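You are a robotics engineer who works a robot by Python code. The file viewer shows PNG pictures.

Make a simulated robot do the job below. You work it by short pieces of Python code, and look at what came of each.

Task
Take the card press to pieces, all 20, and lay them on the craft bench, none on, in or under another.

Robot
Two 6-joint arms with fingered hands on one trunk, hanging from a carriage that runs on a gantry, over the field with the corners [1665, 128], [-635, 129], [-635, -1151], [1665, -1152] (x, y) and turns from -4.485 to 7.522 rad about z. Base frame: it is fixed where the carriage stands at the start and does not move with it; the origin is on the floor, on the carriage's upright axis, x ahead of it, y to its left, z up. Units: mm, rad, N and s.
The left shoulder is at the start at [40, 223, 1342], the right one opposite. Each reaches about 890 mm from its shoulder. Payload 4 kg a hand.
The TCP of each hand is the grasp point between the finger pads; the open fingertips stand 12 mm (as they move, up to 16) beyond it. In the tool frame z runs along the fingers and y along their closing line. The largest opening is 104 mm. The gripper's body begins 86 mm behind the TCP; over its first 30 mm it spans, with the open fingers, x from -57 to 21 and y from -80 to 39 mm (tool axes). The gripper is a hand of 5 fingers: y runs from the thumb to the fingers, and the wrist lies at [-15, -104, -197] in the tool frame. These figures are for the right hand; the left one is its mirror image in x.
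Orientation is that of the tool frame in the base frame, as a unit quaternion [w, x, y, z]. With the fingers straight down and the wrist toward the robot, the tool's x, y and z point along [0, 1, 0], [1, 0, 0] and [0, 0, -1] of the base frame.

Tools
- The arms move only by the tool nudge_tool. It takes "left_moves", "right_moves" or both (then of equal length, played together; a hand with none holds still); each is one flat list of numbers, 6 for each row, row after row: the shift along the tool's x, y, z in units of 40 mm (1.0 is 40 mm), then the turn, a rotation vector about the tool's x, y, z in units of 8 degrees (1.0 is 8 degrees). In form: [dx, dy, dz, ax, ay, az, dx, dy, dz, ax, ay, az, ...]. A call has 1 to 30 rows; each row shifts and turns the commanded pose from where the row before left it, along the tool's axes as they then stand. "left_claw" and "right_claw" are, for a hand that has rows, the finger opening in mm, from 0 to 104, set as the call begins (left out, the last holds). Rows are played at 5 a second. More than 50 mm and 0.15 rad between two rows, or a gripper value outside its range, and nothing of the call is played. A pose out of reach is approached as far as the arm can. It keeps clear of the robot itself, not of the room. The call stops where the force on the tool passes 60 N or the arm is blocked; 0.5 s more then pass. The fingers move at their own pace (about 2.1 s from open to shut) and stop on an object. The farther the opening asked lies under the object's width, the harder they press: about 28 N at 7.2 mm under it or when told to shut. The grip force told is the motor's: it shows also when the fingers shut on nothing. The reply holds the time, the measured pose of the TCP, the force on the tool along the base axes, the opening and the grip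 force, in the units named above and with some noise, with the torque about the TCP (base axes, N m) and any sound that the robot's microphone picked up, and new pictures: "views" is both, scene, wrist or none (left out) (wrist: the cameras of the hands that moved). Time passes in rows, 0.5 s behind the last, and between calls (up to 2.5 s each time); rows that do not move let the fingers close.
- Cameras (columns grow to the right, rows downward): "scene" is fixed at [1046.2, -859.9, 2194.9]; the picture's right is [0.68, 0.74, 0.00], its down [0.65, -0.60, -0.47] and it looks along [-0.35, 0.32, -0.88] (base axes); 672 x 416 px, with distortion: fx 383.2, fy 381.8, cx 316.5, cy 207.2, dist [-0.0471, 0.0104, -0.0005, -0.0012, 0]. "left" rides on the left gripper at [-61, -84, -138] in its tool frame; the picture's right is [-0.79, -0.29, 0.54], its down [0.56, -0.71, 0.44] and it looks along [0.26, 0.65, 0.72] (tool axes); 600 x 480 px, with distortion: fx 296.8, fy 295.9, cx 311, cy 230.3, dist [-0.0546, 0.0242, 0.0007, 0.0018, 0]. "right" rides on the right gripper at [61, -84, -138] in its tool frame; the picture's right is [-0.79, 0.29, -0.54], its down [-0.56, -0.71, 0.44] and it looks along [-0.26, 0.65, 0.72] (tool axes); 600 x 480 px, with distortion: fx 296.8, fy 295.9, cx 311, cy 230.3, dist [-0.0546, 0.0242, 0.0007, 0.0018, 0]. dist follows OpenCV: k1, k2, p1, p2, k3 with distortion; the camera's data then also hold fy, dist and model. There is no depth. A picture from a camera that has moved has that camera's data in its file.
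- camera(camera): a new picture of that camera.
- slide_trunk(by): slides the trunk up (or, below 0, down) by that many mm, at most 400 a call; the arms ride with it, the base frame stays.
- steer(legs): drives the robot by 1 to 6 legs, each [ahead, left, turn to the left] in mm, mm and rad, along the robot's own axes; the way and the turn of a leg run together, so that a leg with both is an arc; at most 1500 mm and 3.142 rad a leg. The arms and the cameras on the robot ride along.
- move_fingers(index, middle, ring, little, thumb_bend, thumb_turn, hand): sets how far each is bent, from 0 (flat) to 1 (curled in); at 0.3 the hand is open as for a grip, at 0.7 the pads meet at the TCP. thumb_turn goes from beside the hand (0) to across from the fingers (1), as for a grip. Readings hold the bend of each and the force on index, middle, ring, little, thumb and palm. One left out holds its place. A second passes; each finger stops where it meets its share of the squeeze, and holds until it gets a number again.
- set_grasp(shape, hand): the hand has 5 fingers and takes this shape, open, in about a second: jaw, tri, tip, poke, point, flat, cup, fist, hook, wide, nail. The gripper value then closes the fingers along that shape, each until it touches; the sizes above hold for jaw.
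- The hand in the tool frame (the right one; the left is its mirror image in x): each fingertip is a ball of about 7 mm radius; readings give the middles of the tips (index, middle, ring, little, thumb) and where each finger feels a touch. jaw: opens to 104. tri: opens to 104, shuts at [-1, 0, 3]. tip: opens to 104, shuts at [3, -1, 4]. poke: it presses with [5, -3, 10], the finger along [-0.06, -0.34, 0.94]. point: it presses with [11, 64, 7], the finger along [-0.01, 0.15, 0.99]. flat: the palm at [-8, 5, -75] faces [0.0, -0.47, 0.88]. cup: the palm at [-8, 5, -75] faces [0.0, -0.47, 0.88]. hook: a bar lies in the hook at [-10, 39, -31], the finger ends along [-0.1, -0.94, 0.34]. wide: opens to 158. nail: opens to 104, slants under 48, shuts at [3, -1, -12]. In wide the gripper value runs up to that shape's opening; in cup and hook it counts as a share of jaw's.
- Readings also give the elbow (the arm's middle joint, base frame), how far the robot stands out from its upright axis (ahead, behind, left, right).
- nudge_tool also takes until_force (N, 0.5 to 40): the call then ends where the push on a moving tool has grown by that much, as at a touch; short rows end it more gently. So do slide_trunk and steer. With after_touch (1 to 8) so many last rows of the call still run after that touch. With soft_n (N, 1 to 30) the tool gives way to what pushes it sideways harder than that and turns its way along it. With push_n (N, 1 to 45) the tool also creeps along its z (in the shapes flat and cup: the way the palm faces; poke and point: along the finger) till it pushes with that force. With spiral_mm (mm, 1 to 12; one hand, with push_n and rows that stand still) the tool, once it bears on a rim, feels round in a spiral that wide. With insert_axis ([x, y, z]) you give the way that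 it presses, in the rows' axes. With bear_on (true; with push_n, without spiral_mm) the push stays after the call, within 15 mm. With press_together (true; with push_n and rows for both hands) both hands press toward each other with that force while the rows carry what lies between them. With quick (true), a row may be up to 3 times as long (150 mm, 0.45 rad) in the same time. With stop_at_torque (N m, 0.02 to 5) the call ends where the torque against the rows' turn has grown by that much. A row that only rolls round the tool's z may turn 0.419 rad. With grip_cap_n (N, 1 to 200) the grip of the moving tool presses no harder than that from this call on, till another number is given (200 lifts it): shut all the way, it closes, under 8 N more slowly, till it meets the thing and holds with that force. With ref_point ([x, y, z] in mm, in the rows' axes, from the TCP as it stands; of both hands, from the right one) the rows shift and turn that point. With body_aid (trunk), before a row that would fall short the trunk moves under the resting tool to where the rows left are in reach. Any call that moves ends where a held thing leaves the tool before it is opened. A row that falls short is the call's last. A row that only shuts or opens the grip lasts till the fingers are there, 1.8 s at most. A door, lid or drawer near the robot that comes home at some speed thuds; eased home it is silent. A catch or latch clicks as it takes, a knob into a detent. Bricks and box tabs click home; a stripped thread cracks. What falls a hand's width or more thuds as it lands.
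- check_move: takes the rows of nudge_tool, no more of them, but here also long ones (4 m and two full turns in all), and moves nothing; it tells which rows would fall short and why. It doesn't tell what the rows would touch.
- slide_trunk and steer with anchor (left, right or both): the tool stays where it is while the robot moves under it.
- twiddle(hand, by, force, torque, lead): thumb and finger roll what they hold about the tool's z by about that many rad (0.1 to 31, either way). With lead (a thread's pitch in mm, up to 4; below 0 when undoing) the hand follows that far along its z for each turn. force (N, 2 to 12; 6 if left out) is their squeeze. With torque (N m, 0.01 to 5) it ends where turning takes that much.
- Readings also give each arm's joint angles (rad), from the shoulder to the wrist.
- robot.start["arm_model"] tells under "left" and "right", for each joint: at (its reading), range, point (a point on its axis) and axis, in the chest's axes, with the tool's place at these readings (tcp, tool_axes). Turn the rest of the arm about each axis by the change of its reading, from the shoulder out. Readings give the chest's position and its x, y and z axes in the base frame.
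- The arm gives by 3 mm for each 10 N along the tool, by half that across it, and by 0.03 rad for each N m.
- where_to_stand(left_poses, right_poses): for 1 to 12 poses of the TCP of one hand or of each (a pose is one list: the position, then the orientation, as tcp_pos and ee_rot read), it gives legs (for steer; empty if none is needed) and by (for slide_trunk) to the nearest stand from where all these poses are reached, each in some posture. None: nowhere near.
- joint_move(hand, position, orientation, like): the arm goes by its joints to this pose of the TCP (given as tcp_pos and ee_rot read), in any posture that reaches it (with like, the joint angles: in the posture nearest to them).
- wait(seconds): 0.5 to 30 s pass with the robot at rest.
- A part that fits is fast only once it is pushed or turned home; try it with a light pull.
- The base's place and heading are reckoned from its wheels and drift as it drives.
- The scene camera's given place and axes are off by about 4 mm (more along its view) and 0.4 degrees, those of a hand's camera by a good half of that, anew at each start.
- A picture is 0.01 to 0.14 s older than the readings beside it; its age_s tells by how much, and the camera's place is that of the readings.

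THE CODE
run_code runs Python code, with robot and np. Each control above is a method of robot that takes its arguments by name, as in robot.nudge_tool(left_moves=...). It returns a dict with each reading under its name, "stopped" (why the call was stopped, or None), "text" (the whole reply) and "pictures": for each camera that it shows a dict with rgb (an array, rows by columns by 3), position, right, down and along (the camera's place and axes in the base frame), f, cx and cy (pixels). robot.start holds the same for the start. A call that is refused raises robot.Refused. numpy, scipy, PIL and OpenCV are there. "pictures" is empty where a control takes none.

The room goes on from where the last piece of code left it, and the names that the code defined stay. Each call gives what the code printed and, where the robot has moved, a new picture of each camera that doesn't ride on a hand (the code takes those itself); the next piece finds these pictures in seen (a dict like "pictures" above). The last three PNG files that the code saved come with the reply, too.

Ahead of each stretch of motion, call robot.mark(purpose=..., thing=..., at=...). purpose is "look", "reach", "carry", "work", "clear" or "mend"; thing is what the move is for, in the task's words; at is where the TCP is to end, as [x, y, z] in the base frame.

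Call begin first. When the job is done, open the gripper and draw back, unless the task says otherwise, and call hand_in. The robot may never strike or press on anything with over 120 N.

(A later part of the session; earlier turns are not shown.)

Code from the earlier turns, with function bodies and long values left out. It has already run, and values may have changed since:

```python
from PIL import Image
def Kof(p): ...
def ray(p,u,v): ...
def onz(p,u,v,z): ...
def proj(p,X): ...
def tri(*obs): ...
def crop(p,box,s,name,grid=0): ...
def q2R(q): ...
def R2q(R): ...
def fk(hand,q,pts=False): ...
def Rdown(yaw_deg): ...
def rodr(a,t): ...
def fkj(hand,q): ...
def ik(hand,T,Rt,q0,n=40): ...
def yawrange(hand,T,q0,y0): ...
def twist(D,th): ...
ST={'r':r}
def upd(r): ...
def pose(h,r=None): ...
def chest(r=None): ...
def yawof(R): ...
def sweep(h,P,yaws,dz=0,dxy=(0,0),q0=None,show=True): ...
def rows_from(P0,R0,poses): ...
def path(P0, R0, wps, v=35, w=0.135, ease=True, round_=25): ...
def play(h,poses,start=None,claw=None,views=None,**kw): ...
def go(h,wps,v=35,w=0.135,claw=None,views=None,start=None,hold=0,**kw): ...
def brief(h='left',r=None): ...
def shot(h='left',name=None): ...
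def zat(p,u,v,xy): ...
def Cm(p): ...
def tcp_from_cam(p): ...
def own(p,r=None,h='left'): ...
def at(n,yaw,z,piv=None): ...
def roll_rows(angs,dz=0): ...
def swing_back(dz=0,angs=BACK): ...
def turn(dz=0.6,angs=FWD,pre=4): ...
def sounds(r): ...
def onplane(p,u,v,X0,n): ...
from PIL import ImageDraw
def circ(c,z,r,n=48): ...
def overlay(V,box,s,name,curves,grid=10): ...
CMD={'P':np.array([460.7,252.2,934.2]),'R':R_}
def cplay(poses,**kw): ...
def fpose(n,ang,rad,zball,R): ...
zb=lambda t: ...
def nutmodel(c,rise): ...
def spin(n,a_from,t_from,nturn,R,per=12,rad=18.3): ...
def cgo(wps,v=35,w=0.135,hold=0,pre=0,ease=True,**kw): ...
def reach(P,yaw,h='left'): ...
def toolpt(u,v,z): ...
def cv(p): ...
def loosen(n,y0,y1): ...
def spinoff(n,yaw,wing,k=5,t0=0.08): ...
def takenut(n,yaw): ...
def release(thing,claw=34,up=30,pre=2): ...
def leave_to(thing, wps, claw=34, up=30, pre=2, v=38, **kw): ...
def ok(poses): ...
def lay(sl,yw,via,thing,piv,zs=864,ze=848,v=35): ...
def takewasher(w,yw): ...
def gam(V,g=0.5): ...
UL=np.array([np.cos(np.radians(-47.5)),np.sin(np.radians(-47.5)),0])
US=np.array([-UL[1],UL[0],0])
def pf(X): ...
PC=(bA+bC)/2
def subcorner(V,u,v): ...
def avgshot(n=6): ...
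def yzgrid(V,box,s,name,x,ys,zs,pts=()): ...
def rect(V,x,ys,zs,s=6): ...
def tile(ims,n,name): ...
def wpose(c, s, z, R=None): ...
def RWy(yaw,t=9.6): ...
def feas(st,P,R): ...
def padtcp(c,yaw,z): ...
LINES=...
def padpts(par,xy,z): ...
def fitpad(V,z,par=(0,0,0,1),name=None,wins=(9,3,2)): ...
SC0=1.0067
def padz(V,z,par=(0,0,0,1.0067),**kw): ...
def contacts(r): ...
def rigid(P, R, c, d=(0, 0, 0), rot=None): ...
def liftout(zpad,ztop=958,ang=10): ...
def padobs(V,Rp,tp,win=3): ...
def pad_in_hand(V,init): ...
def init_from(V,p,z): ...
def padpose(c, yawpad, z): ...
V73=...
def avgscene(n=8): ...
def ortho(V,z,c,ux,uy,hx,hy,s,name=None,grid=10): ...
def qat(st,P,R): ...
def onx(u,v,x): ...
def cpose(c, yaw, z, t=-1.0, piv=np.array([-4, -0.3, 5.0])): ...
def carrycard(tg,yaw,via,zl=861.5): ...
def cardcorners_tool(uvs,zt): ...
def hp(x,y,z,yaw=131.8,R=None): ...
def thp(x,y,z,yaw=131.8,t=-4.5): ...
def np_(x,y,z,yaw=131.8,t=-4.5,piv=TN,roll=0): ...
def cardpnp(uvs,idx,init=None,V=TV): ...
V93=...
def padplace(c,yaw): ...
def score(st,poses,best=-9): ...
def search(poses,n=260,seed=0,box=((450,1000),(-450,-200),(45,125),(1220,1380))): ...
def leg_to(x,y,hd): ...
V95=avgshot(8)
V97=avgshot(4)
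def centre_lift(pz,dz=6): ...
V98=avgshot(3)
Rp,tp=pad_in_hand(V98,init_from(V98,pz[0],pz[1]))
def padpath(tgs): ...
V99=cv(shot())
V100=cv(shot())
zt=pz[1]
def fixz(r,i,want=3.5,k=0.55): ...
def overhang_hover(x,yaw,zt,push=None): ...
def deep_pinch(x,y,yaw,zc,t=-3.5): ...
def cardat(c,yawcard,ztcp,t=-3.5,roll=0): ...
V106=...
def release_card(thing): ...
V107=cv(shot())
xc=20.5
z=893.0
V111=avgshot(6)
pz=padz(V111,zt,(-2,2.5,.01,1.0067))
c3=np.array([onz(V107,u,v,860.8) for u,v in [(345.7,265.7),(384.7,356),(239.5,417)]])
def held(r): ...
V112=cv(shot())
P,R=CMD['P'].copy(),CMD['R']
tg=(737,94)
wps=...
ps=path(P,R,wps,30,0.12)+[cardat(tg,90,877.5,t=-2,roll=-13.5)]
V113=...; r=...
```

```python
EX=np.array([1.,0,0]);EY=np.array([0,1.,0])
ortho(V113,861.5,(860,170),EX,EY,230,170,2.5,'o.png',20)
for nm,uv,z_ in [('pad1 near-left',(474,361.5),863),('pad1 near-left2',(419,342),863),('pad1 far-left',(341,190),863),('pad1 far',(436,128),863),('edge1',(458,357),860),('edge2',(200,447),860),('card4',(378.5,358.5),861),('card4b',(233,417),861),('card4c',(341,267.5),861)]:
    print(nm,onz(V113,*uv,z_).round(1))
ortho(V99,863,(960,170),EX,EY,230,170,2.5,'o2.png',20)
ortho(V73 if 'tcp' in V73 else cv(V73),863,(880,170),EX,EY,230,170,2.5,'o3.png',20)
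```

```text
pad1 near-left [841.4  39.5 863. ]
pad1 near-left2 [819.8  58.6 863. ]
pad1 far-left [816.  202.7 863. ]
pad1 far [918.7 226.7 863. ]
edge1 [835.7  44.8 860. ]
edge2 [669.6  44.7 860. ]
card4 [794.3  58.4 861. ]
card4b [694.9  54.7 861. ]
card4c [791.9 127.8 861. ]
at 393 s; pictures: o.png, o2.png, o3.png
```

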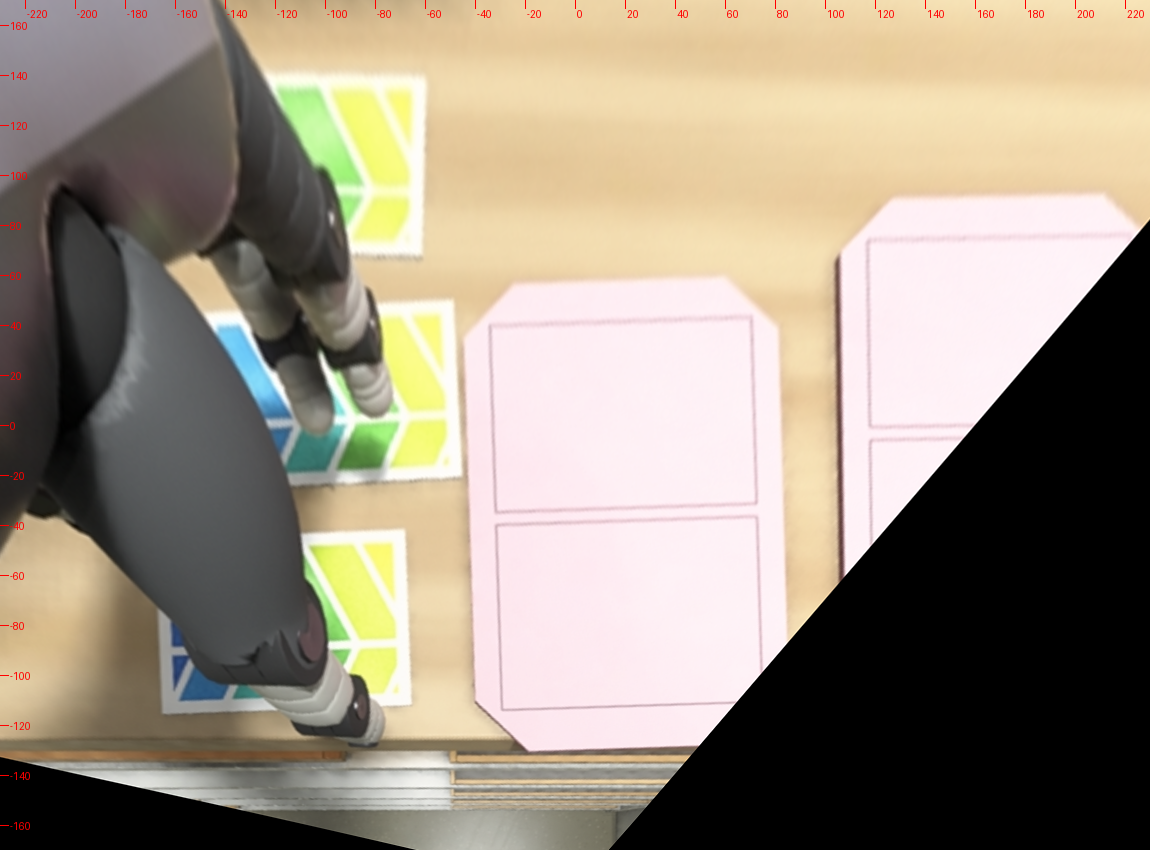

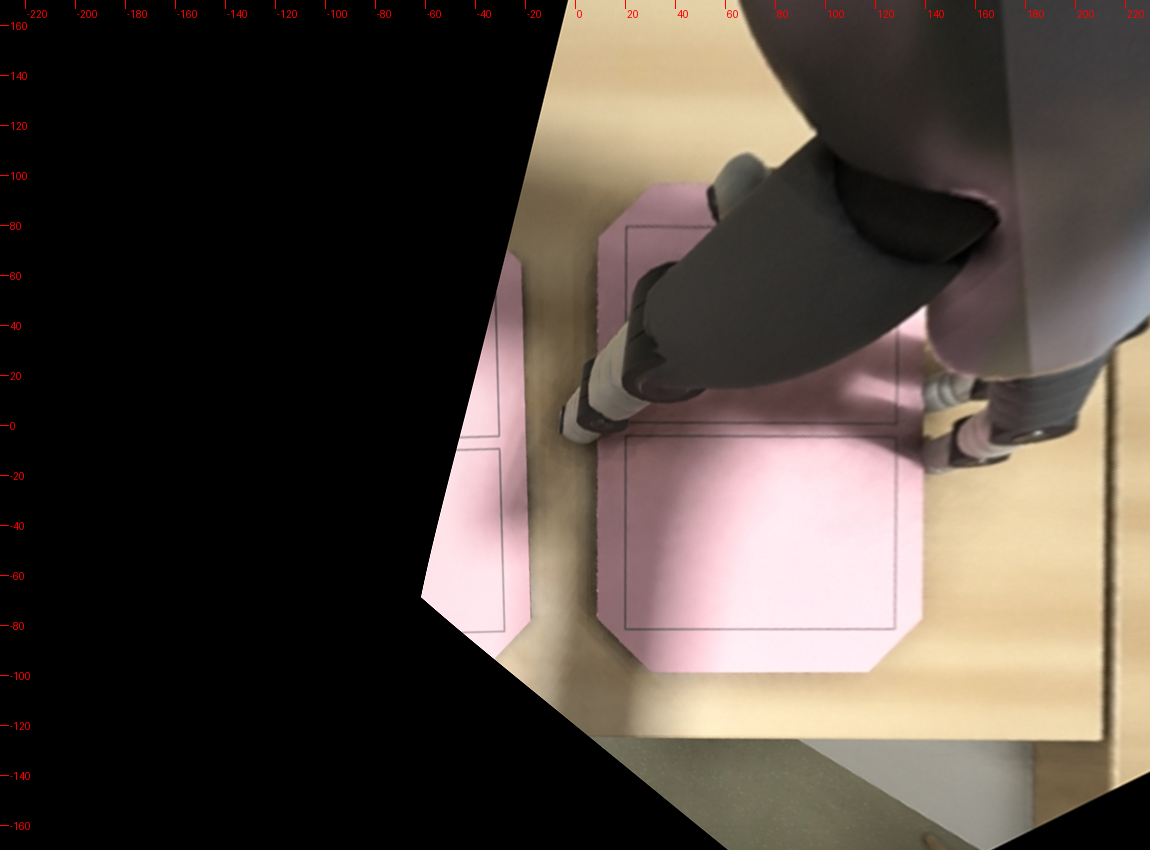

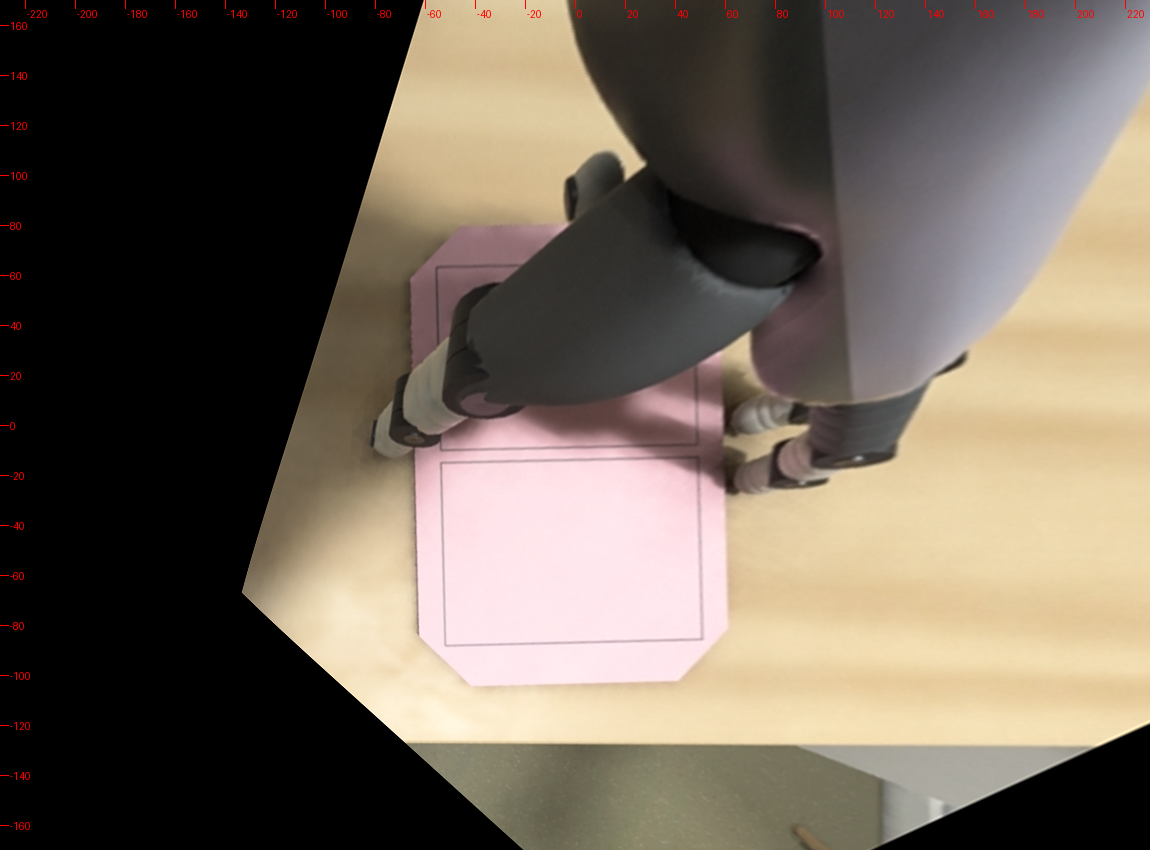

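```python
ims=[]
for nm,V in [('V93',V93),('V95',V95),('V100',V100),('V106',V106),('V107',V107),('V113',V113)]:
    im=Image.fromarray(ortho(V,863,(900,170),EX,EY,150,150,1.3));d=ImageDraw.Draw(im);d.text((4,4),nm,fill='red')
    for y in (160,133,45): d.line([(0,(150-(y-170))*1.3),(390,(150-(y-170))*1.3)],fill='blue')
    ims.append(im)
W=Image.new('RGB',(390*3,390*2))
for i,im in enumerate(ims): W.paste(im,((i%3)*390,(i//3)*390))
W.save('o.png');print(ST['r']['left_elbow'])
```

```text
[634.5, -324.4, 1105.7]
at 393 s; pictures: o.png
```

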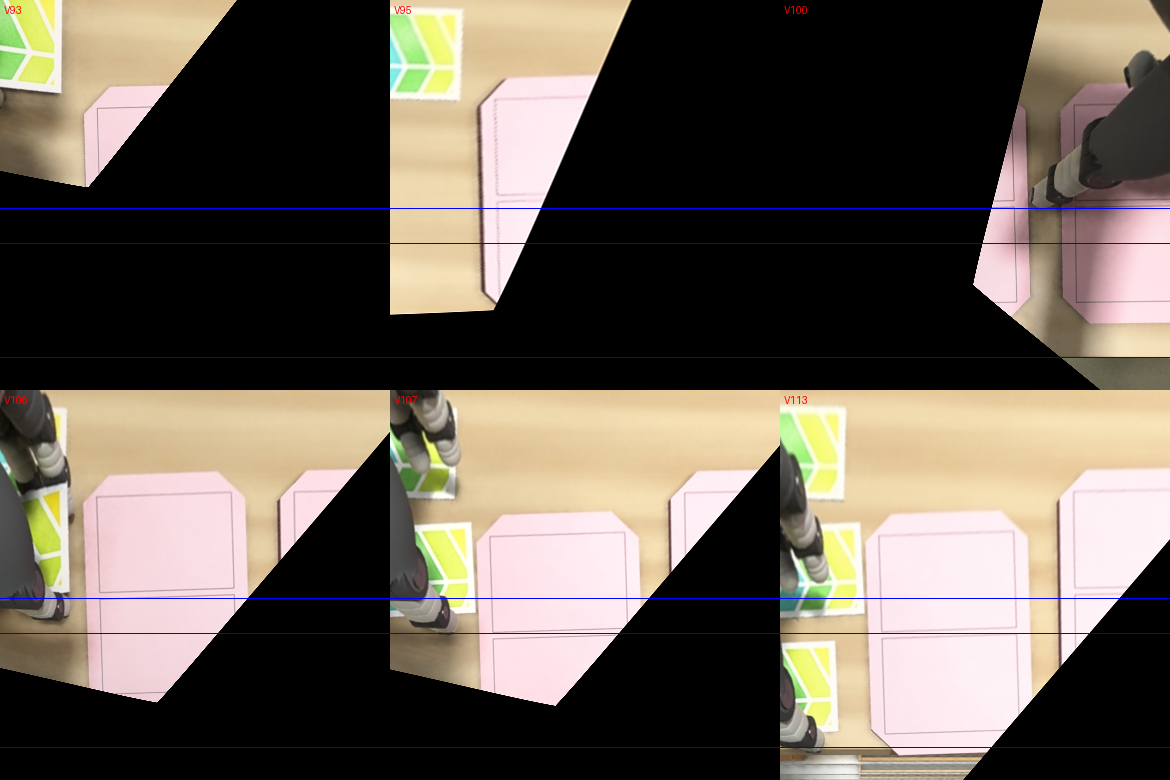

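```python
FN=np.array([0.3,49.4,12.1])
def fn(x,y,z,yaw=91.5):
    R=Rdown(yaw);return np.array([x,y,z])-R@FN,R
robot.mark(purpose='mend',thing='first pad',at=[float(v) for v in fn(861,57,862)[0]])
P,R=CMD['P'].copy(),CMD['R']
ps=path(P,R,[fn(835,55,886,92),fn(852,29,872),fn(853,28,864)],30,.12)+[fn(*p) for p in [(853.3,29.5,861.8),(854.5,34,861.8),(857,43,861.8),(859.3,52,861.8),(860.5,57,861.8)]]
if ok(ps):
    r=cplay(ps);brief();print(r.get('left_touch'))
    V114=avgshot(4);ortho(V114,863.5,(880,150),EX,EY,180,150,3,'o.png',20)
```

```text
every row is in reach
t 395.9 P [863.4   9.2 875.6] yaw 91.6 z [ 0.   -0.01 -1.  ] w 84.5 grip 0.0 F [-0.4, 0.0, 0.3] T [0.03, 0.0, 0.04] ff [0.0, 0.3, 0.1, 0.0, 0.1, 0.0]
[None, [6.4, 51.5, 12.1], None, None, None]
at 396 s; pictures: scene, o.png
```

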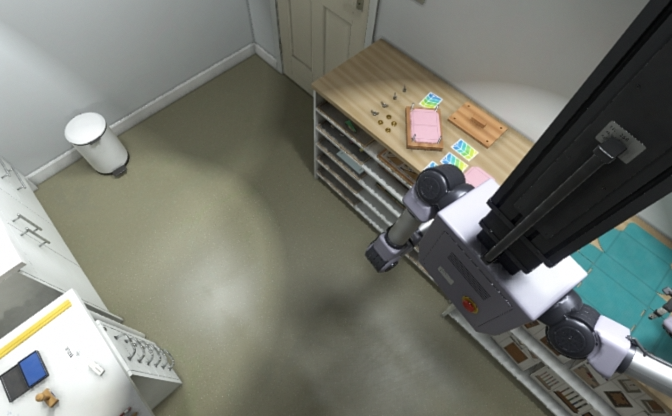

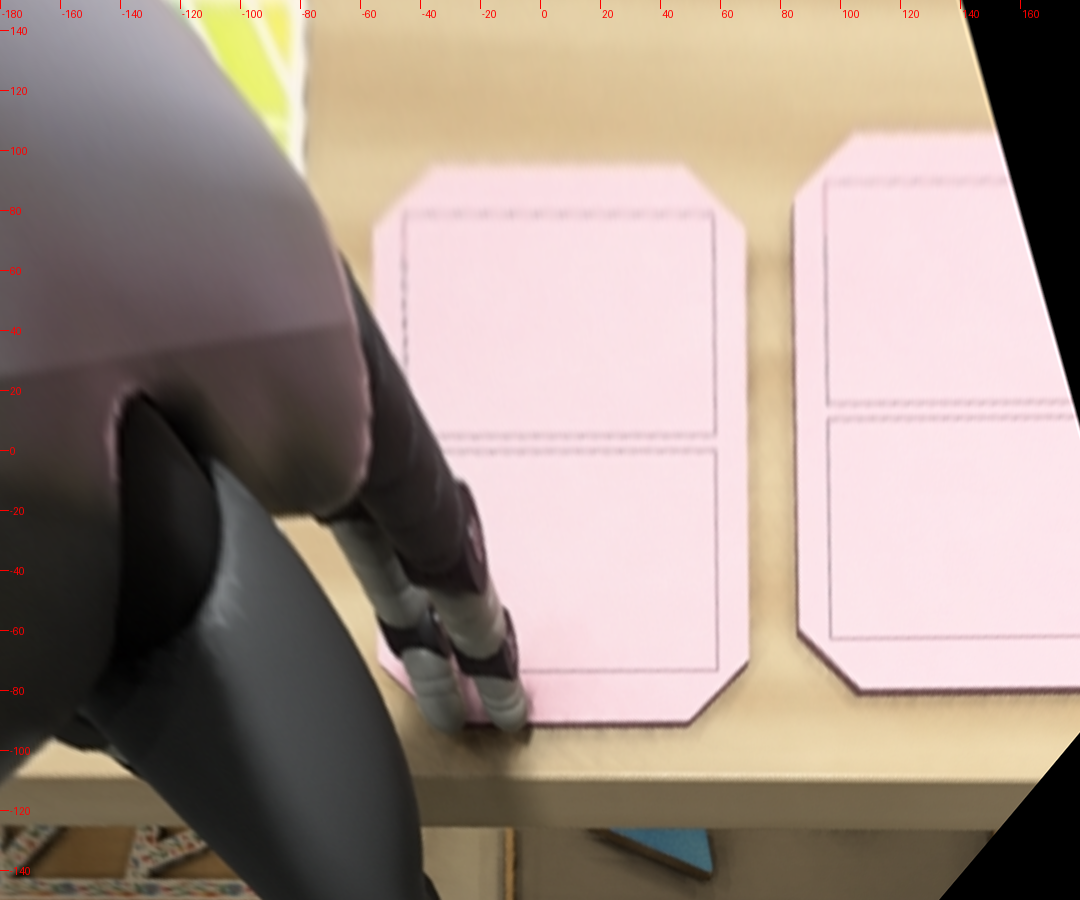

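```python
for nm,V in (('V97',V97),('V98',V98),('V99',V99)):
    a,b=pad_in_hand(V,(Rp,tp));a,b=pad_in_hand(V,(a,b))
    print(nm,[(a@np.array([x_,y_,0])+b).round(2).tolist() for x_,y_ in ((0,61.5),(0,-61.5),(60,0),(-60,0))])
```

```text
V97 [[-4.13, 81.57, -18.49], [-2.45, -39.56, 2.81], [-63.25, 19.85, -9.69], [56.67, 22.17, -5.99]]
V98 [[-4.16, 81.29, -18.25], [-2.13, -39.66, 4.0], [-63.12, 19.59, -8.3], [56.83, 22.04, -5.95]]
V99 [[-4.06, 81.35, -17.89], [-2.01, -39.52, 4.77], [-63.02, 19.81, -7.05], [56.96, 22.03, -6.07]]
at 396 s; pictures: none, as the robot has not moved
```

```python
RW=RWy(42.6,8.66)
robot.mark(purpose='reach',thing='third pad',at=[float(v) for v in wpose(PC,70,896,RW)[0]])
P,R=CMD['P'].copy(),CMD['R']
wps=[(P+[0,-3,18],R),(np.array([810,50,935.]),RWy(84,2)),(np.array([680,135,965.]),RWy(63,5)),wpose(PC,75,950,RW)]
ps=path(P,R,wps,42,.13)
if ok(ps):
    r=cplay(ps,claw=104);brief()
    r=upd(robot.set_grasp(shape='wide',hand='left'))
    r=upd(robot.move_fingers(ring=.92,little=.92,thumb_bend=.30,thumb_turn=.98,hand='left'));print(r['left_fingertips'],r['left_bend'])
    V115=avgshot(8);pz=padz(V115,895.2,(-1,2.5,.012,1.0067));print(pz)
    ortho(V115,pz[1]-7,PC,UL,US,125,95,4.5,'o2.png')
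```

```text
left hand would fall short: row 6, 7, 8, 9, 10, 11 (row 6: the arm can't take that pose from this posture; short by 40.0 mm and 0.087 rad; another posture of the arm reaches the last pose; with body_aid the robot looks for a place from which the rows are in reach)
at 396 s; pictures: scene
```

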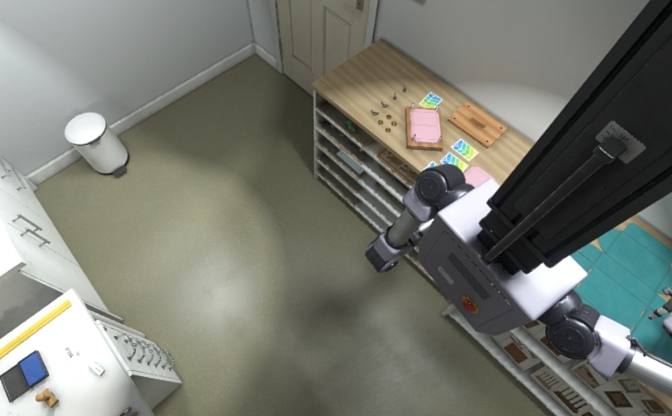

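```python
def jtrack(ps,show=True):
    c,C=chest();q=np.array(ST['r']['left_joint angles'],float);out=[]
    for P_,R_ in ps:
        q,e=ik('left',C.T@(np.array(P_)-c),C.T@R_,q,30);out.append(q.copy())
        if show: print(np.round(P_),q.round(2),round(e,1))
    return np.array(out)
print(ST['r']['left_joint angles'])
wps=[(P+[0,-3,18],R),(np.array([840,90,925.]),RWy(82,2)),(np.array([770,190,958.]),RWy(66,5)),(np.array([660,220,965.]),RWy(52,7)),wpose(PC,75,950,RW)]
ps=path(P,R,wps,42,.13);jtrack(ps);ok(ps)
```

```text
[-0.482, -0.01, 0.0, 2.288, -0.124, -1.173, 0.188]
[862.   6. 892.] [-0.49  0.    0.    2.34 -0.12 -1.22  0.19] 0.0
[853.  41. 906.] [-0.37  0.14  0.    2.32  0.01 -1.32  0.21] 0.0
[844.  76. 920.] [-0.26  0.27  0.    2.27  0.15 -1.38  0.22] 0.0
[827. 108. 931.] [-0.18  0.41  0.    2.21  0.31 -1.39  0.22] 0.0
[806. 139. 941.] [-0.09  0.55  0.    2.13  0.49 -1.37  0.17] 0.0
[784. 170. 951.] [ 0.01  0.63  0.    2.02  0.65 -1.37  0.07] 0.0
[757. 193. 959.] [ 0.09  0.71  0.    1.9   0.79 -1.36 -0.06] 0.0
[720. 204. 961.] [ 0.13  0.8   0.    1.79  0.95 -1.32 -0.21] 0.0
[682. 214. 964.] [ 0.19  0.86  0.    1.65  1.07 -1.32 -0.39] 0.0
[645. 219. 962.] [ 0.26  0.89  0.    1.5   1.16 -1.35 -0.58] 0.0
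[607. 217. 956.] [ 0.32  0.91  0.    1.35  1.22 -1.38 -0.76] 0.0
[568. 215. 950.] [ 0.41  0.91  0.    1.16  1.23 -1.43 -0.96] 0.0
[549. 213. 947.] [ 0.48  0.9   0.    1.04  1.21 -1.46 -1.08] 0.0
every row is in reach
at 396 s; pictures: scene
```

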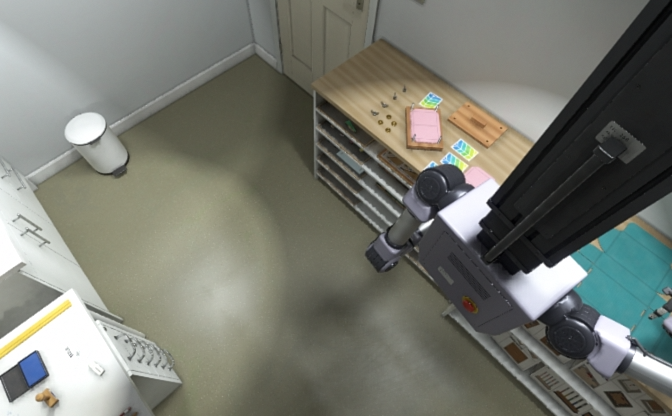

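```python
r=cplay(ps,claw=104);brief()
r=upd(robot.set_grasp(shape='wide',hand='left'))
r=upd(robot.move_fingers(ring=.92,little=.92,thumb_bend=.30,thumb_turn=.98,hand='left'));print(r['left_fingertips'],r['left_bend'])
V115=avgshot(8);pz=padz(V115,895.2,(-1,2.5,.012,1.0067));print(pz)
ortho(V115,pz[1]-7,PC,UL,US,125,95,4.5,'o2.png')
def proproll(P0,R0,zb,g,dx,dz=0,x0=-92):
    # raise the pad's +UL end by g degrees about its other end, then shift along UL
    return rigid(P0,R0,PC+x0*UL+[0,0,zb],dx*UL+[0,0,dz],rodr(US,np.radians(-g)))
P0,R0=wpose(PC,65,896,RW)
test=[(P0,R0)]+[proproll(P0,R0,892,g,dx,3) for g,dx in ((6,1),(12,2),(18,3),(18,22))]
print([ (proproll(PC+92*UL+[0,0,892],np.eye(3),892,18,3)[0]).round()]);jtrack(test)
```

```text
t 399.1 P [549.1 214.3 946.6] yaw 42.6 z [-0.11 -0.1  -0.99] w 102.5 grip 0.0 F [0.0, -1.0, -0.1] T [0.01, 0.02, 0.02] ff [0.0, 0.1, 0.1, 0.0, 0.1, 0.1]
[[-13.9, 85.4, -17.2], [10.4, 86.0, -15.7], [28.8, 29.2, -4.1], [50.4, 33.5, -11.4], [-3.1, -60.6, 2.4]] [0.12, 0.14, 0.55, 0.5, 0.33, 0.96]
(array([-0.79,  3.72,  0.35]), np.float64(895.9799106993439), 96, 0.25)
[array([618., 157., 949.])]
[542. 207. 893.] [ 0.52  0.83  0.    0.85  1.16 -1.38 -1.23] 0.0
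[542. 206. 905.] [ 0.79  0.79  0.    0.52  1.03 -1.48 -1.36] 0.0
[542. 207. 914.] [ 0.82  0.77  0.    0.52  1.02 -1.64 -1.34] 41.0
[541. 208. 924.] [ 0.85  0.76  0.    0.52  1.   -1.81 -1.33] 77.4
[554. 194. 924.] [ 0.83  0.77  0.    0.52  1.04 -1.75 -1.29] 45.8
at 401 s; pictures: scene, o2.png
```

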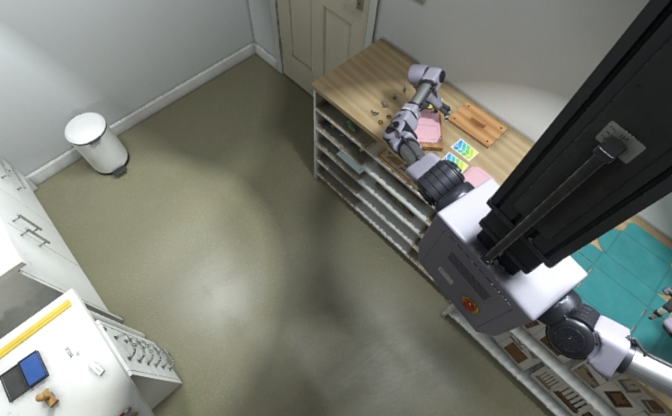

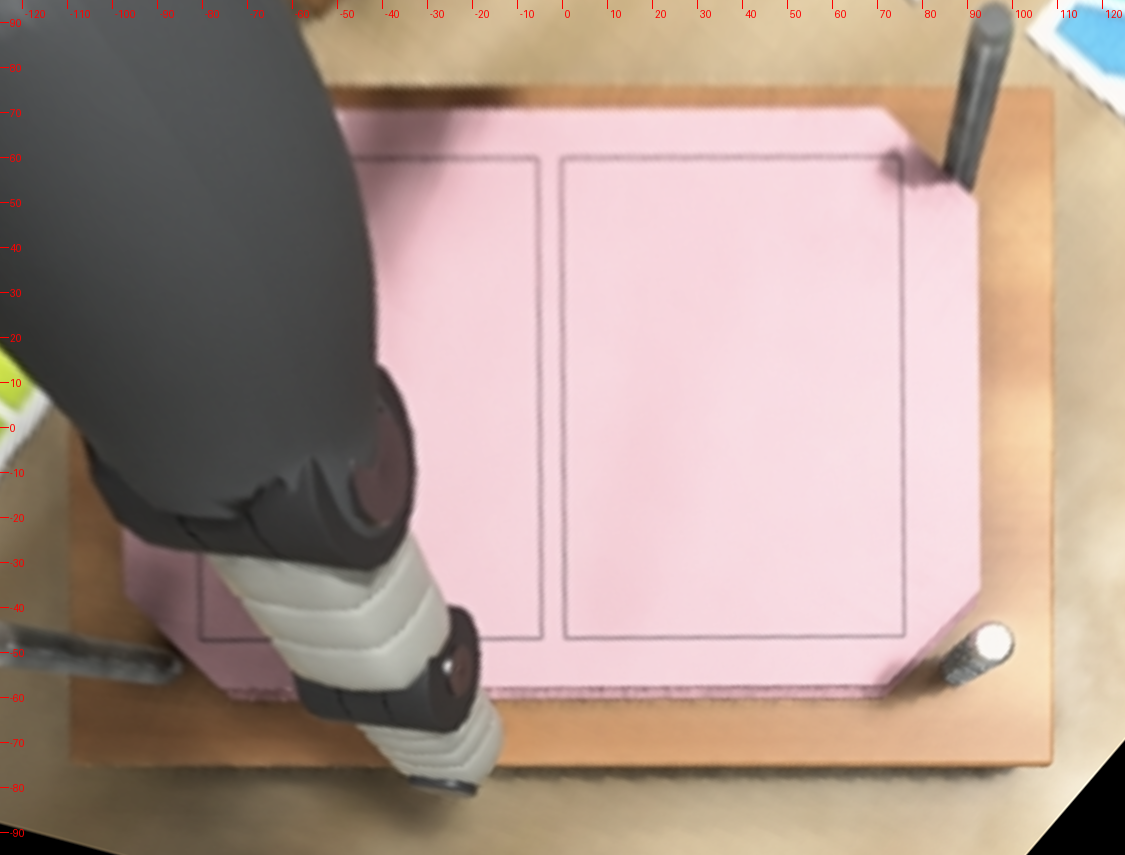

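```python
test=[(P0,R0)]+[proproll(P0,R0,892,-g,-dx,3,92) for g,dx in ((6,1),(12,2),(18,3),(18,22),(15.5,22))]
jtrack(test);ok([test[0]]+test[1:]);print(ST['r']['left_joint angles'])
```

```text
[542. 207. 893.] [ 0.52  0.83  0.    0.85  1.16 -1.38 -1.23] 0.0
[542. 207. 906.] [ 0.33  0.9   0.    1.11  1.22 -1.27 -1.11] 0.0
[542. 207. 915.] [ 0.18  0.97  0.    1.29  1.23 -1.13 -1.02] 0.0
[543. 205. 925.] [ 0.04  1.03  0.    1.43  1.21 -0.98 -0.92] 0.0
[530. 219. 925.] [ 0.15  0.98  0.    1.32  1.19 -1.04 -1.01] 0.0
[529. 220. 921.] [ 0.21  0.95  0.    1.25  1.19 -1.1  -1.06] 0.0
every row is in reach
[0.483, 0.899, 0.0, 1.045, 1.206, -1.459, -1.07]
at 401 s; pictures: scene
```

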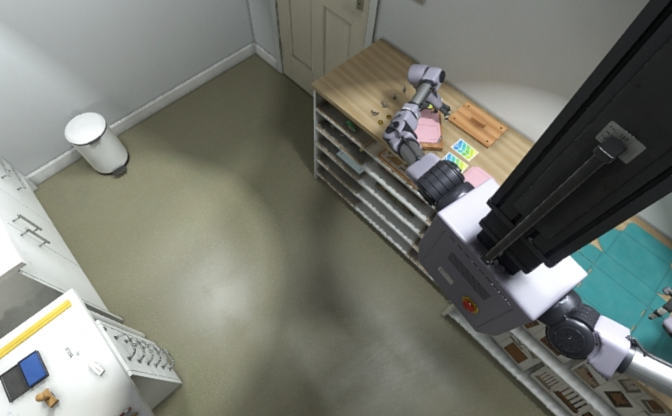

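```python
FC=np.array([-0.25,0.35,0.0]);pc=PC-0.5*UL+0.35*US;zt=896.0
RW=RWy(42.6,8.66)@rodr([0,1,0],np.radians(2.0))
ps=path(CMD['P'],CMD['R'],[wpose(pc,76,925,RW),wpose(pc,75.5,zt+9,RW)],24,.1)+[wpose(pc,s,zt+dz,RW) for s,dz in [(74,4),(71,2),(68,1),(66,0.4)]]
r=cplay(ps);brief();print(r['left_fingertips'],r.get('left_touch'),contacts(r))
V116=avgshot(6);pz=padz(V116,895,(-1,0,.0,1.0067));print(pz)
print([pf(CMD['P']+CMD['R']@np.array(r['left_fingertips'][i])).round(1) for i in (0,1,4)])
crop(V116,(220,120,400,440),3.2,'c.png',10)
```

```text
t 403.2 P [542.9 209.6 894.6] yaw 42.5 z [-0.14 -0.08 -0.99] w 131.2 grip 0.1 F [-0.1, -0.4, 0.4] T [0.02, 0.02, 0.03] ff [0.0, 0.1, 0.0, 0.0, 0.1, 0.0]
[[-13.9, 85.4, -17.2], [10.4, 86.0, -15.7], [25.3, -17.1, -48.3], [40.1, -19.0, -37.3], [-3.1, -60.6, 2.4]] None []
(array([-1.4 , -1.86,  0.31]), np.float64(894.1433500619903), 95, 0.24)
[array([ 11.3,  66.1, 896.9]), array([-13. ,  66.6, 896.2]), array([  0.1, -81.1, 899.9])]
at 403 s; pictures: scene, c.png
```

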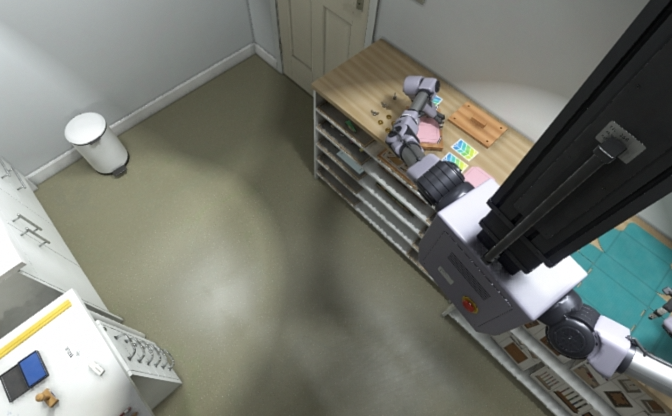

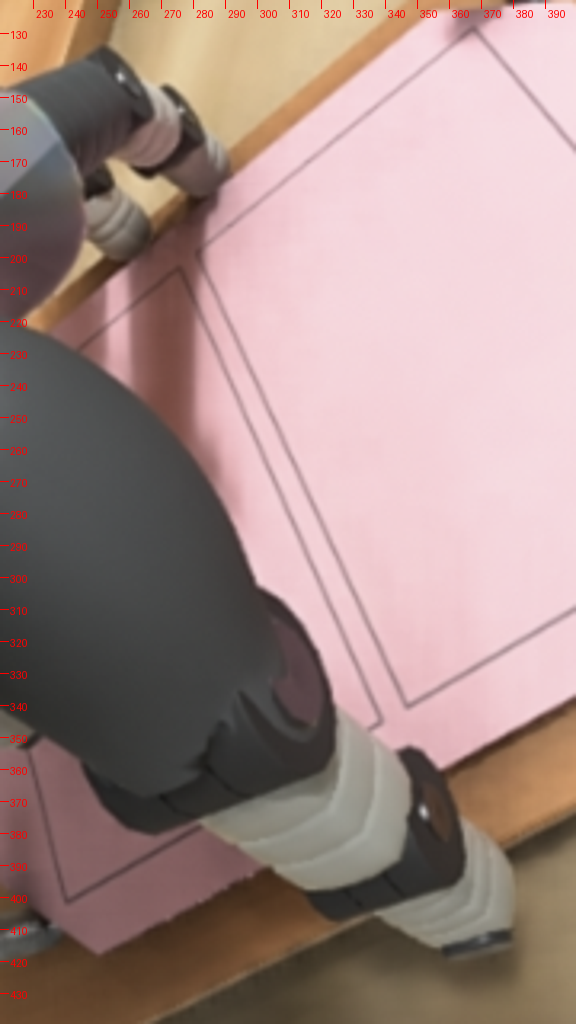

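```python
pc=PC-1.0*UL+0.35*US
r=cplay([wpose(pc,66,894.4,RW)],grip_cap_n=3.5);print(r['left_finger forces'],r.get('left_touch'))
r=upd(robot.move_fingers(thumb_bend=.56,hand='left'));print(r['left_finger forces'],r['left_bend'],r['left_fingertips'],r.get('left_touch'),contacts(r))
V117=avgshot(6);pz=padz(V117,894.1,(-1,-1,.0,1.0067));print(pz)
print([pf(CMD['P']+CMD['R']@np.array(r['left_fingertips'][i])).round(1) for i in (0,1,4)])
ortho(V117,pz[1]-7,PC,UL,US,125,95,4.5,'o2.png')
```

```text
[0.3, 1.1, 0.0, 0.0, 0.0, 0.0] [None, [5.8, 90.0, -9.5], None, None, None]
[1.4, 0.9, 0.0, 0.0, 2.5, 0.0] [0.11, 0.13, 0.92, 0.88, 0.35, 0.99] [[-13.3, 86.4, -18.4], [9.8, 87.7, -17.3], [25.3, -17.1, -48.3], [40.1, -18.7, -43.5], [1.2, -48.5, 3.9]] [[-14.8, 80.0, -16.4], [8.8, 84.0, -12.9], None, None, [0.7, -41.5, 4.7]] [('idx', -1.1, 1.4), ('mid', -3.8, 0.9), ('thb', -1.9, 2.5)]
(array([-2.55, -0.14, -0.55]), np.float64(894.4392290461958), 91, 0.22)
[array([ 10.2,  67.3, 896. ]), array([-12.9,  68.5, 895.5]), array([ -4.8, -69.3, 894.8])]
at 405 s; pictures: scene, o2.png
```

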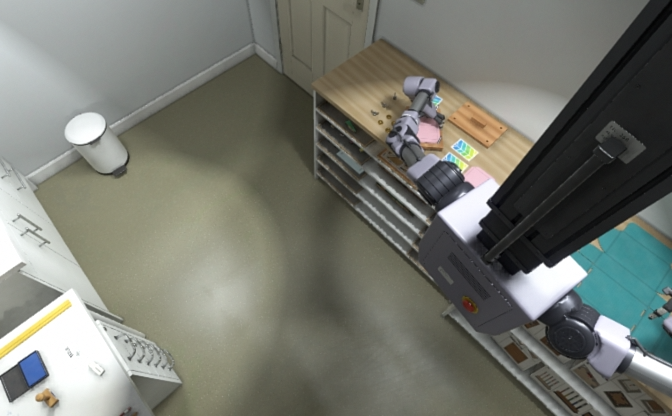

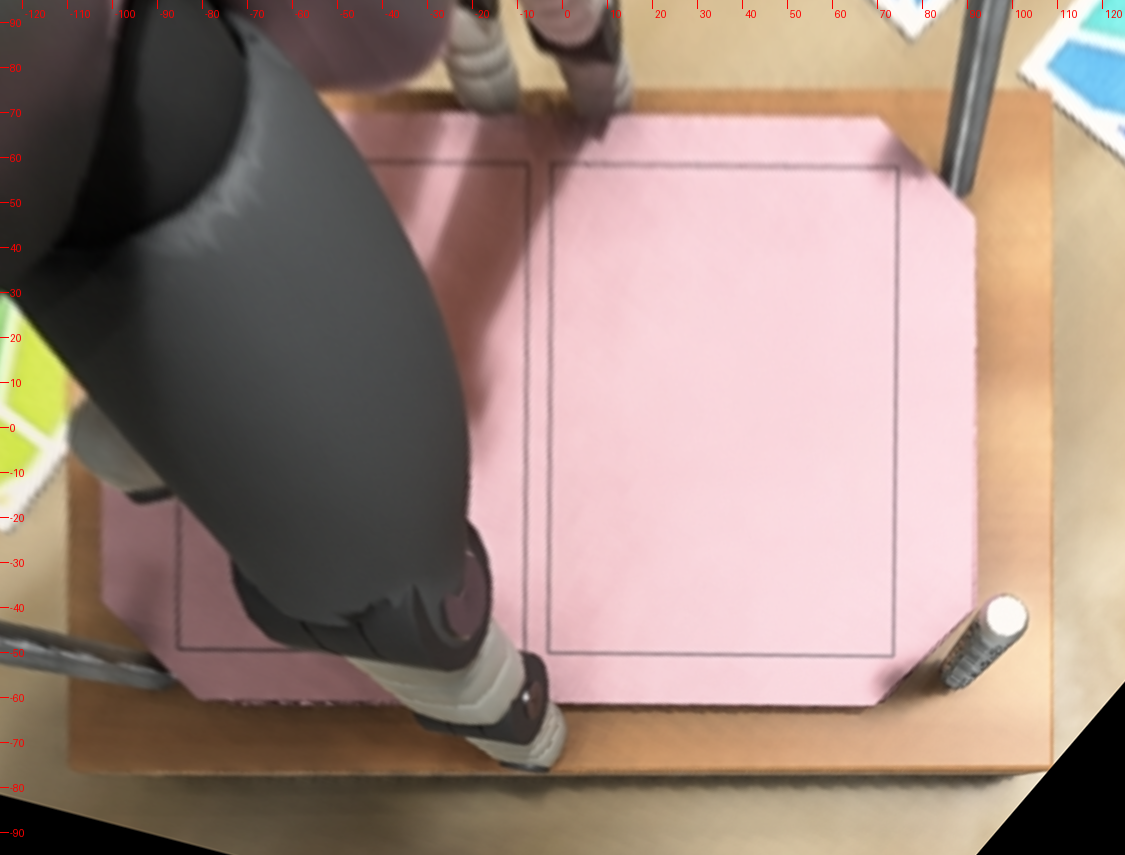

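```python
FC=np.array([-0.5,-0.1,0.0]);zb=pz[1]-3.1
Pc,Rc=centre_lift(pz,0)
press=rigid(CMD['P'],CMD['R'],PC+[0,0,zb],[0,0,-.9]+1.0*UL,rodr(UL,np.radians(0.5)))
print([pf(press[0]+press[1]@np.array(r['left_fingertips'][i])).round(1) for i in (0,1,4)])
Pc,Rc=rigid(Pc,Rc,PC+[0,0,zb],[0,0,-.9],rodr(UL,np.radians(0.5)))
prop=lambda g,dx,dz: proproll(Pc,Rc,zb,-g,-dx,dz,91.5)
ps=[press,press,prop(2.5,0.3,3),prop(9,1,4),prop(15.5,2,4),prop(18,9,4),prop(17,20,3.5),prop(15.7,22,1.0)]
robot.mark(purpose='work',thing='third pad',at=[float(v) for v in ps[-1][0]])
if ok(ps):
    r=cplay(ps);brief();print(r['left_fingertips'],r.get('left_touch'))
    V118=avgshot(4);Image.fromarray(V118['rgb']).resize((1200,960),Image.BICUBIC).save('l.png')
    Rp,tp=pad_in_hand(V117,init_from(V117,pz[0],pz[1]))
    def showpad(V,init):
        a,b=pad_in_hand(V,init);a,b=pad_in_hand(V,(a,b))
        pts=[a@np.array([x_,y_,0])+b for x_,y_ in ((0,61.5),(0,-61.5),(92,0),(-92,0))]
        print('tool',[p.round(1).tolist() for p in pts],'\npress',[pf(V['tcp']+V['R']@p).round(1).tolist() for p in pts]);return a,b
    showpad(V117,(Rp,tp));Rp,tp=showpad(V118,(Rp,tp))
```

```text
[array([ 11.2,  67.3, 895.7]), array([-11.9,  68.5, 895.2]), array([ -3.8, -69.4, 893.3])]
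every row is in reach
STOPPED: stopped in row 7 (left hand): the held thing left the tool; the commanded pose is now the measured one
t 406.9 P [545.3 206.4 918.2] yaw 45.4 z [-0.3   0.12 -0.94] w 115.4 grip 0.0 F [-0.3, -0.5, -0.4] T [0.01, 0.0, 0.02] ff [0.1, 0.1, 0.0, 0.0, 0.0, 0.0]
[[-14.0, 83.9, -15.5], [10.5, 85.6, -16.2], [25.3, -17.1, -48.3], [39.8, -18.6, -47.0], [-0.1, -44.5, 4.8]] None
tool [[-1.1, 80.8, -16.6], [-0.5, -40.5, 4.1], [-92.7, 19.2, -8.9], [91.2, 21.1, -3.5]] 
press [[-2.0, 61.5, 895.4], [-3.1, -61.5, 893.3], [89.4, -0.8, 894.0], [-94.6, 0.8, 894.7]]
tool [[-3.9, 82.8, -4.4], [-5.5, -37.8, 20.2], [-92.5, 18.1, -19.3], [83.1, 26.9, 35.1]] 
press [[1.5, 62.7, 909.8], [1.9, -60.1, 902.7], [93.7, 1.6, 906.7], [-90.3, 1.1, 905.9]]
at 407 s; pictures: scene, l.png
```

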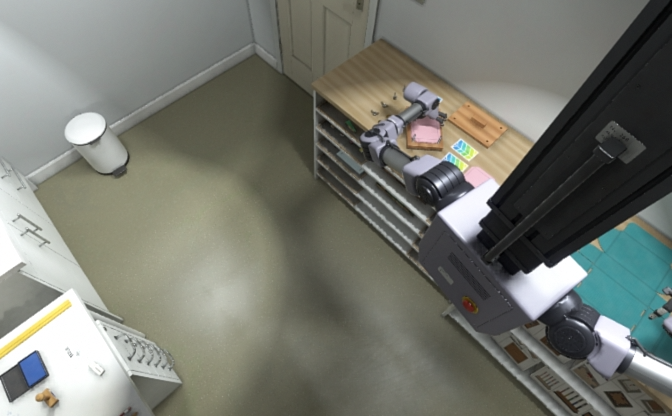

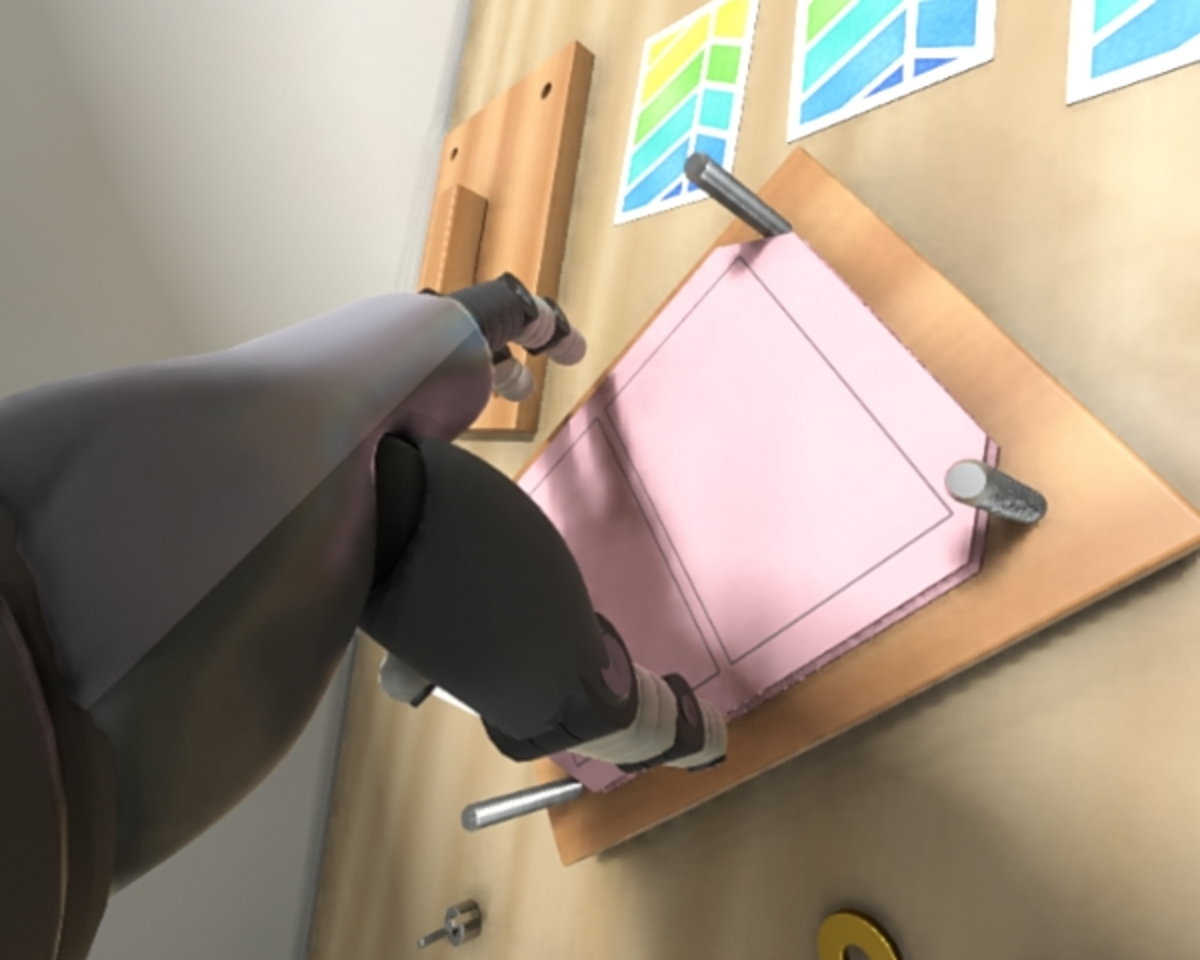

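```python
V118=avgshot(8)
for z0 in (895,905):
    print(padz(V118,z0,(0,1,0,1.0067)))
a,b=showpad(V118,init_from(V118,np.array([0,1,0.]),895))
ortho(V118,888,PC,UL,US,125,95,4.5,'o2.png')
overlay(V118,(230,90,560,430),3,'c.png',[(np.array([V118['tcp']+V118['R']@(a@np.r_[np.array(p)*SC0,0]+b) for p in l]),'red') for l in LINES],20)
print(ST['r']['text'][:200])
```

```text
(array([-0.2 ,  3.01,  0.56]), np.float64(895.6100949631698), 80, 0.17)
(array([ 6.1 , -8.57,  0.56]), np.float64(911.0865937062241), 20, 0.07)
tool [[-5.9, 87.1, 9.6], [-6.4, -34.4, 28.9], [-94.0, 22.4, -7.8], [81.7, 30.3, 46.4]] 
press [[-0.9, 65.0, 895.3], [0.0, -58.0, 893.7], [91.6, 4.1, 894.8], [-92.4, 2.8, 894.3]]
time_s: 406.9
left_tcp_pos: [545.3, 206.4, 918.2]
left_ee_rot: [-0.165, 0.384, 0.908, -0.006]
left_ft_force: [-0.3, -0.5, -0.4]
left_wrist_torque: [0.01, 0.0, 0.02]
left_width: 115.4
left_finger_force
at 407 s; pictures: o2.png, c.png
```

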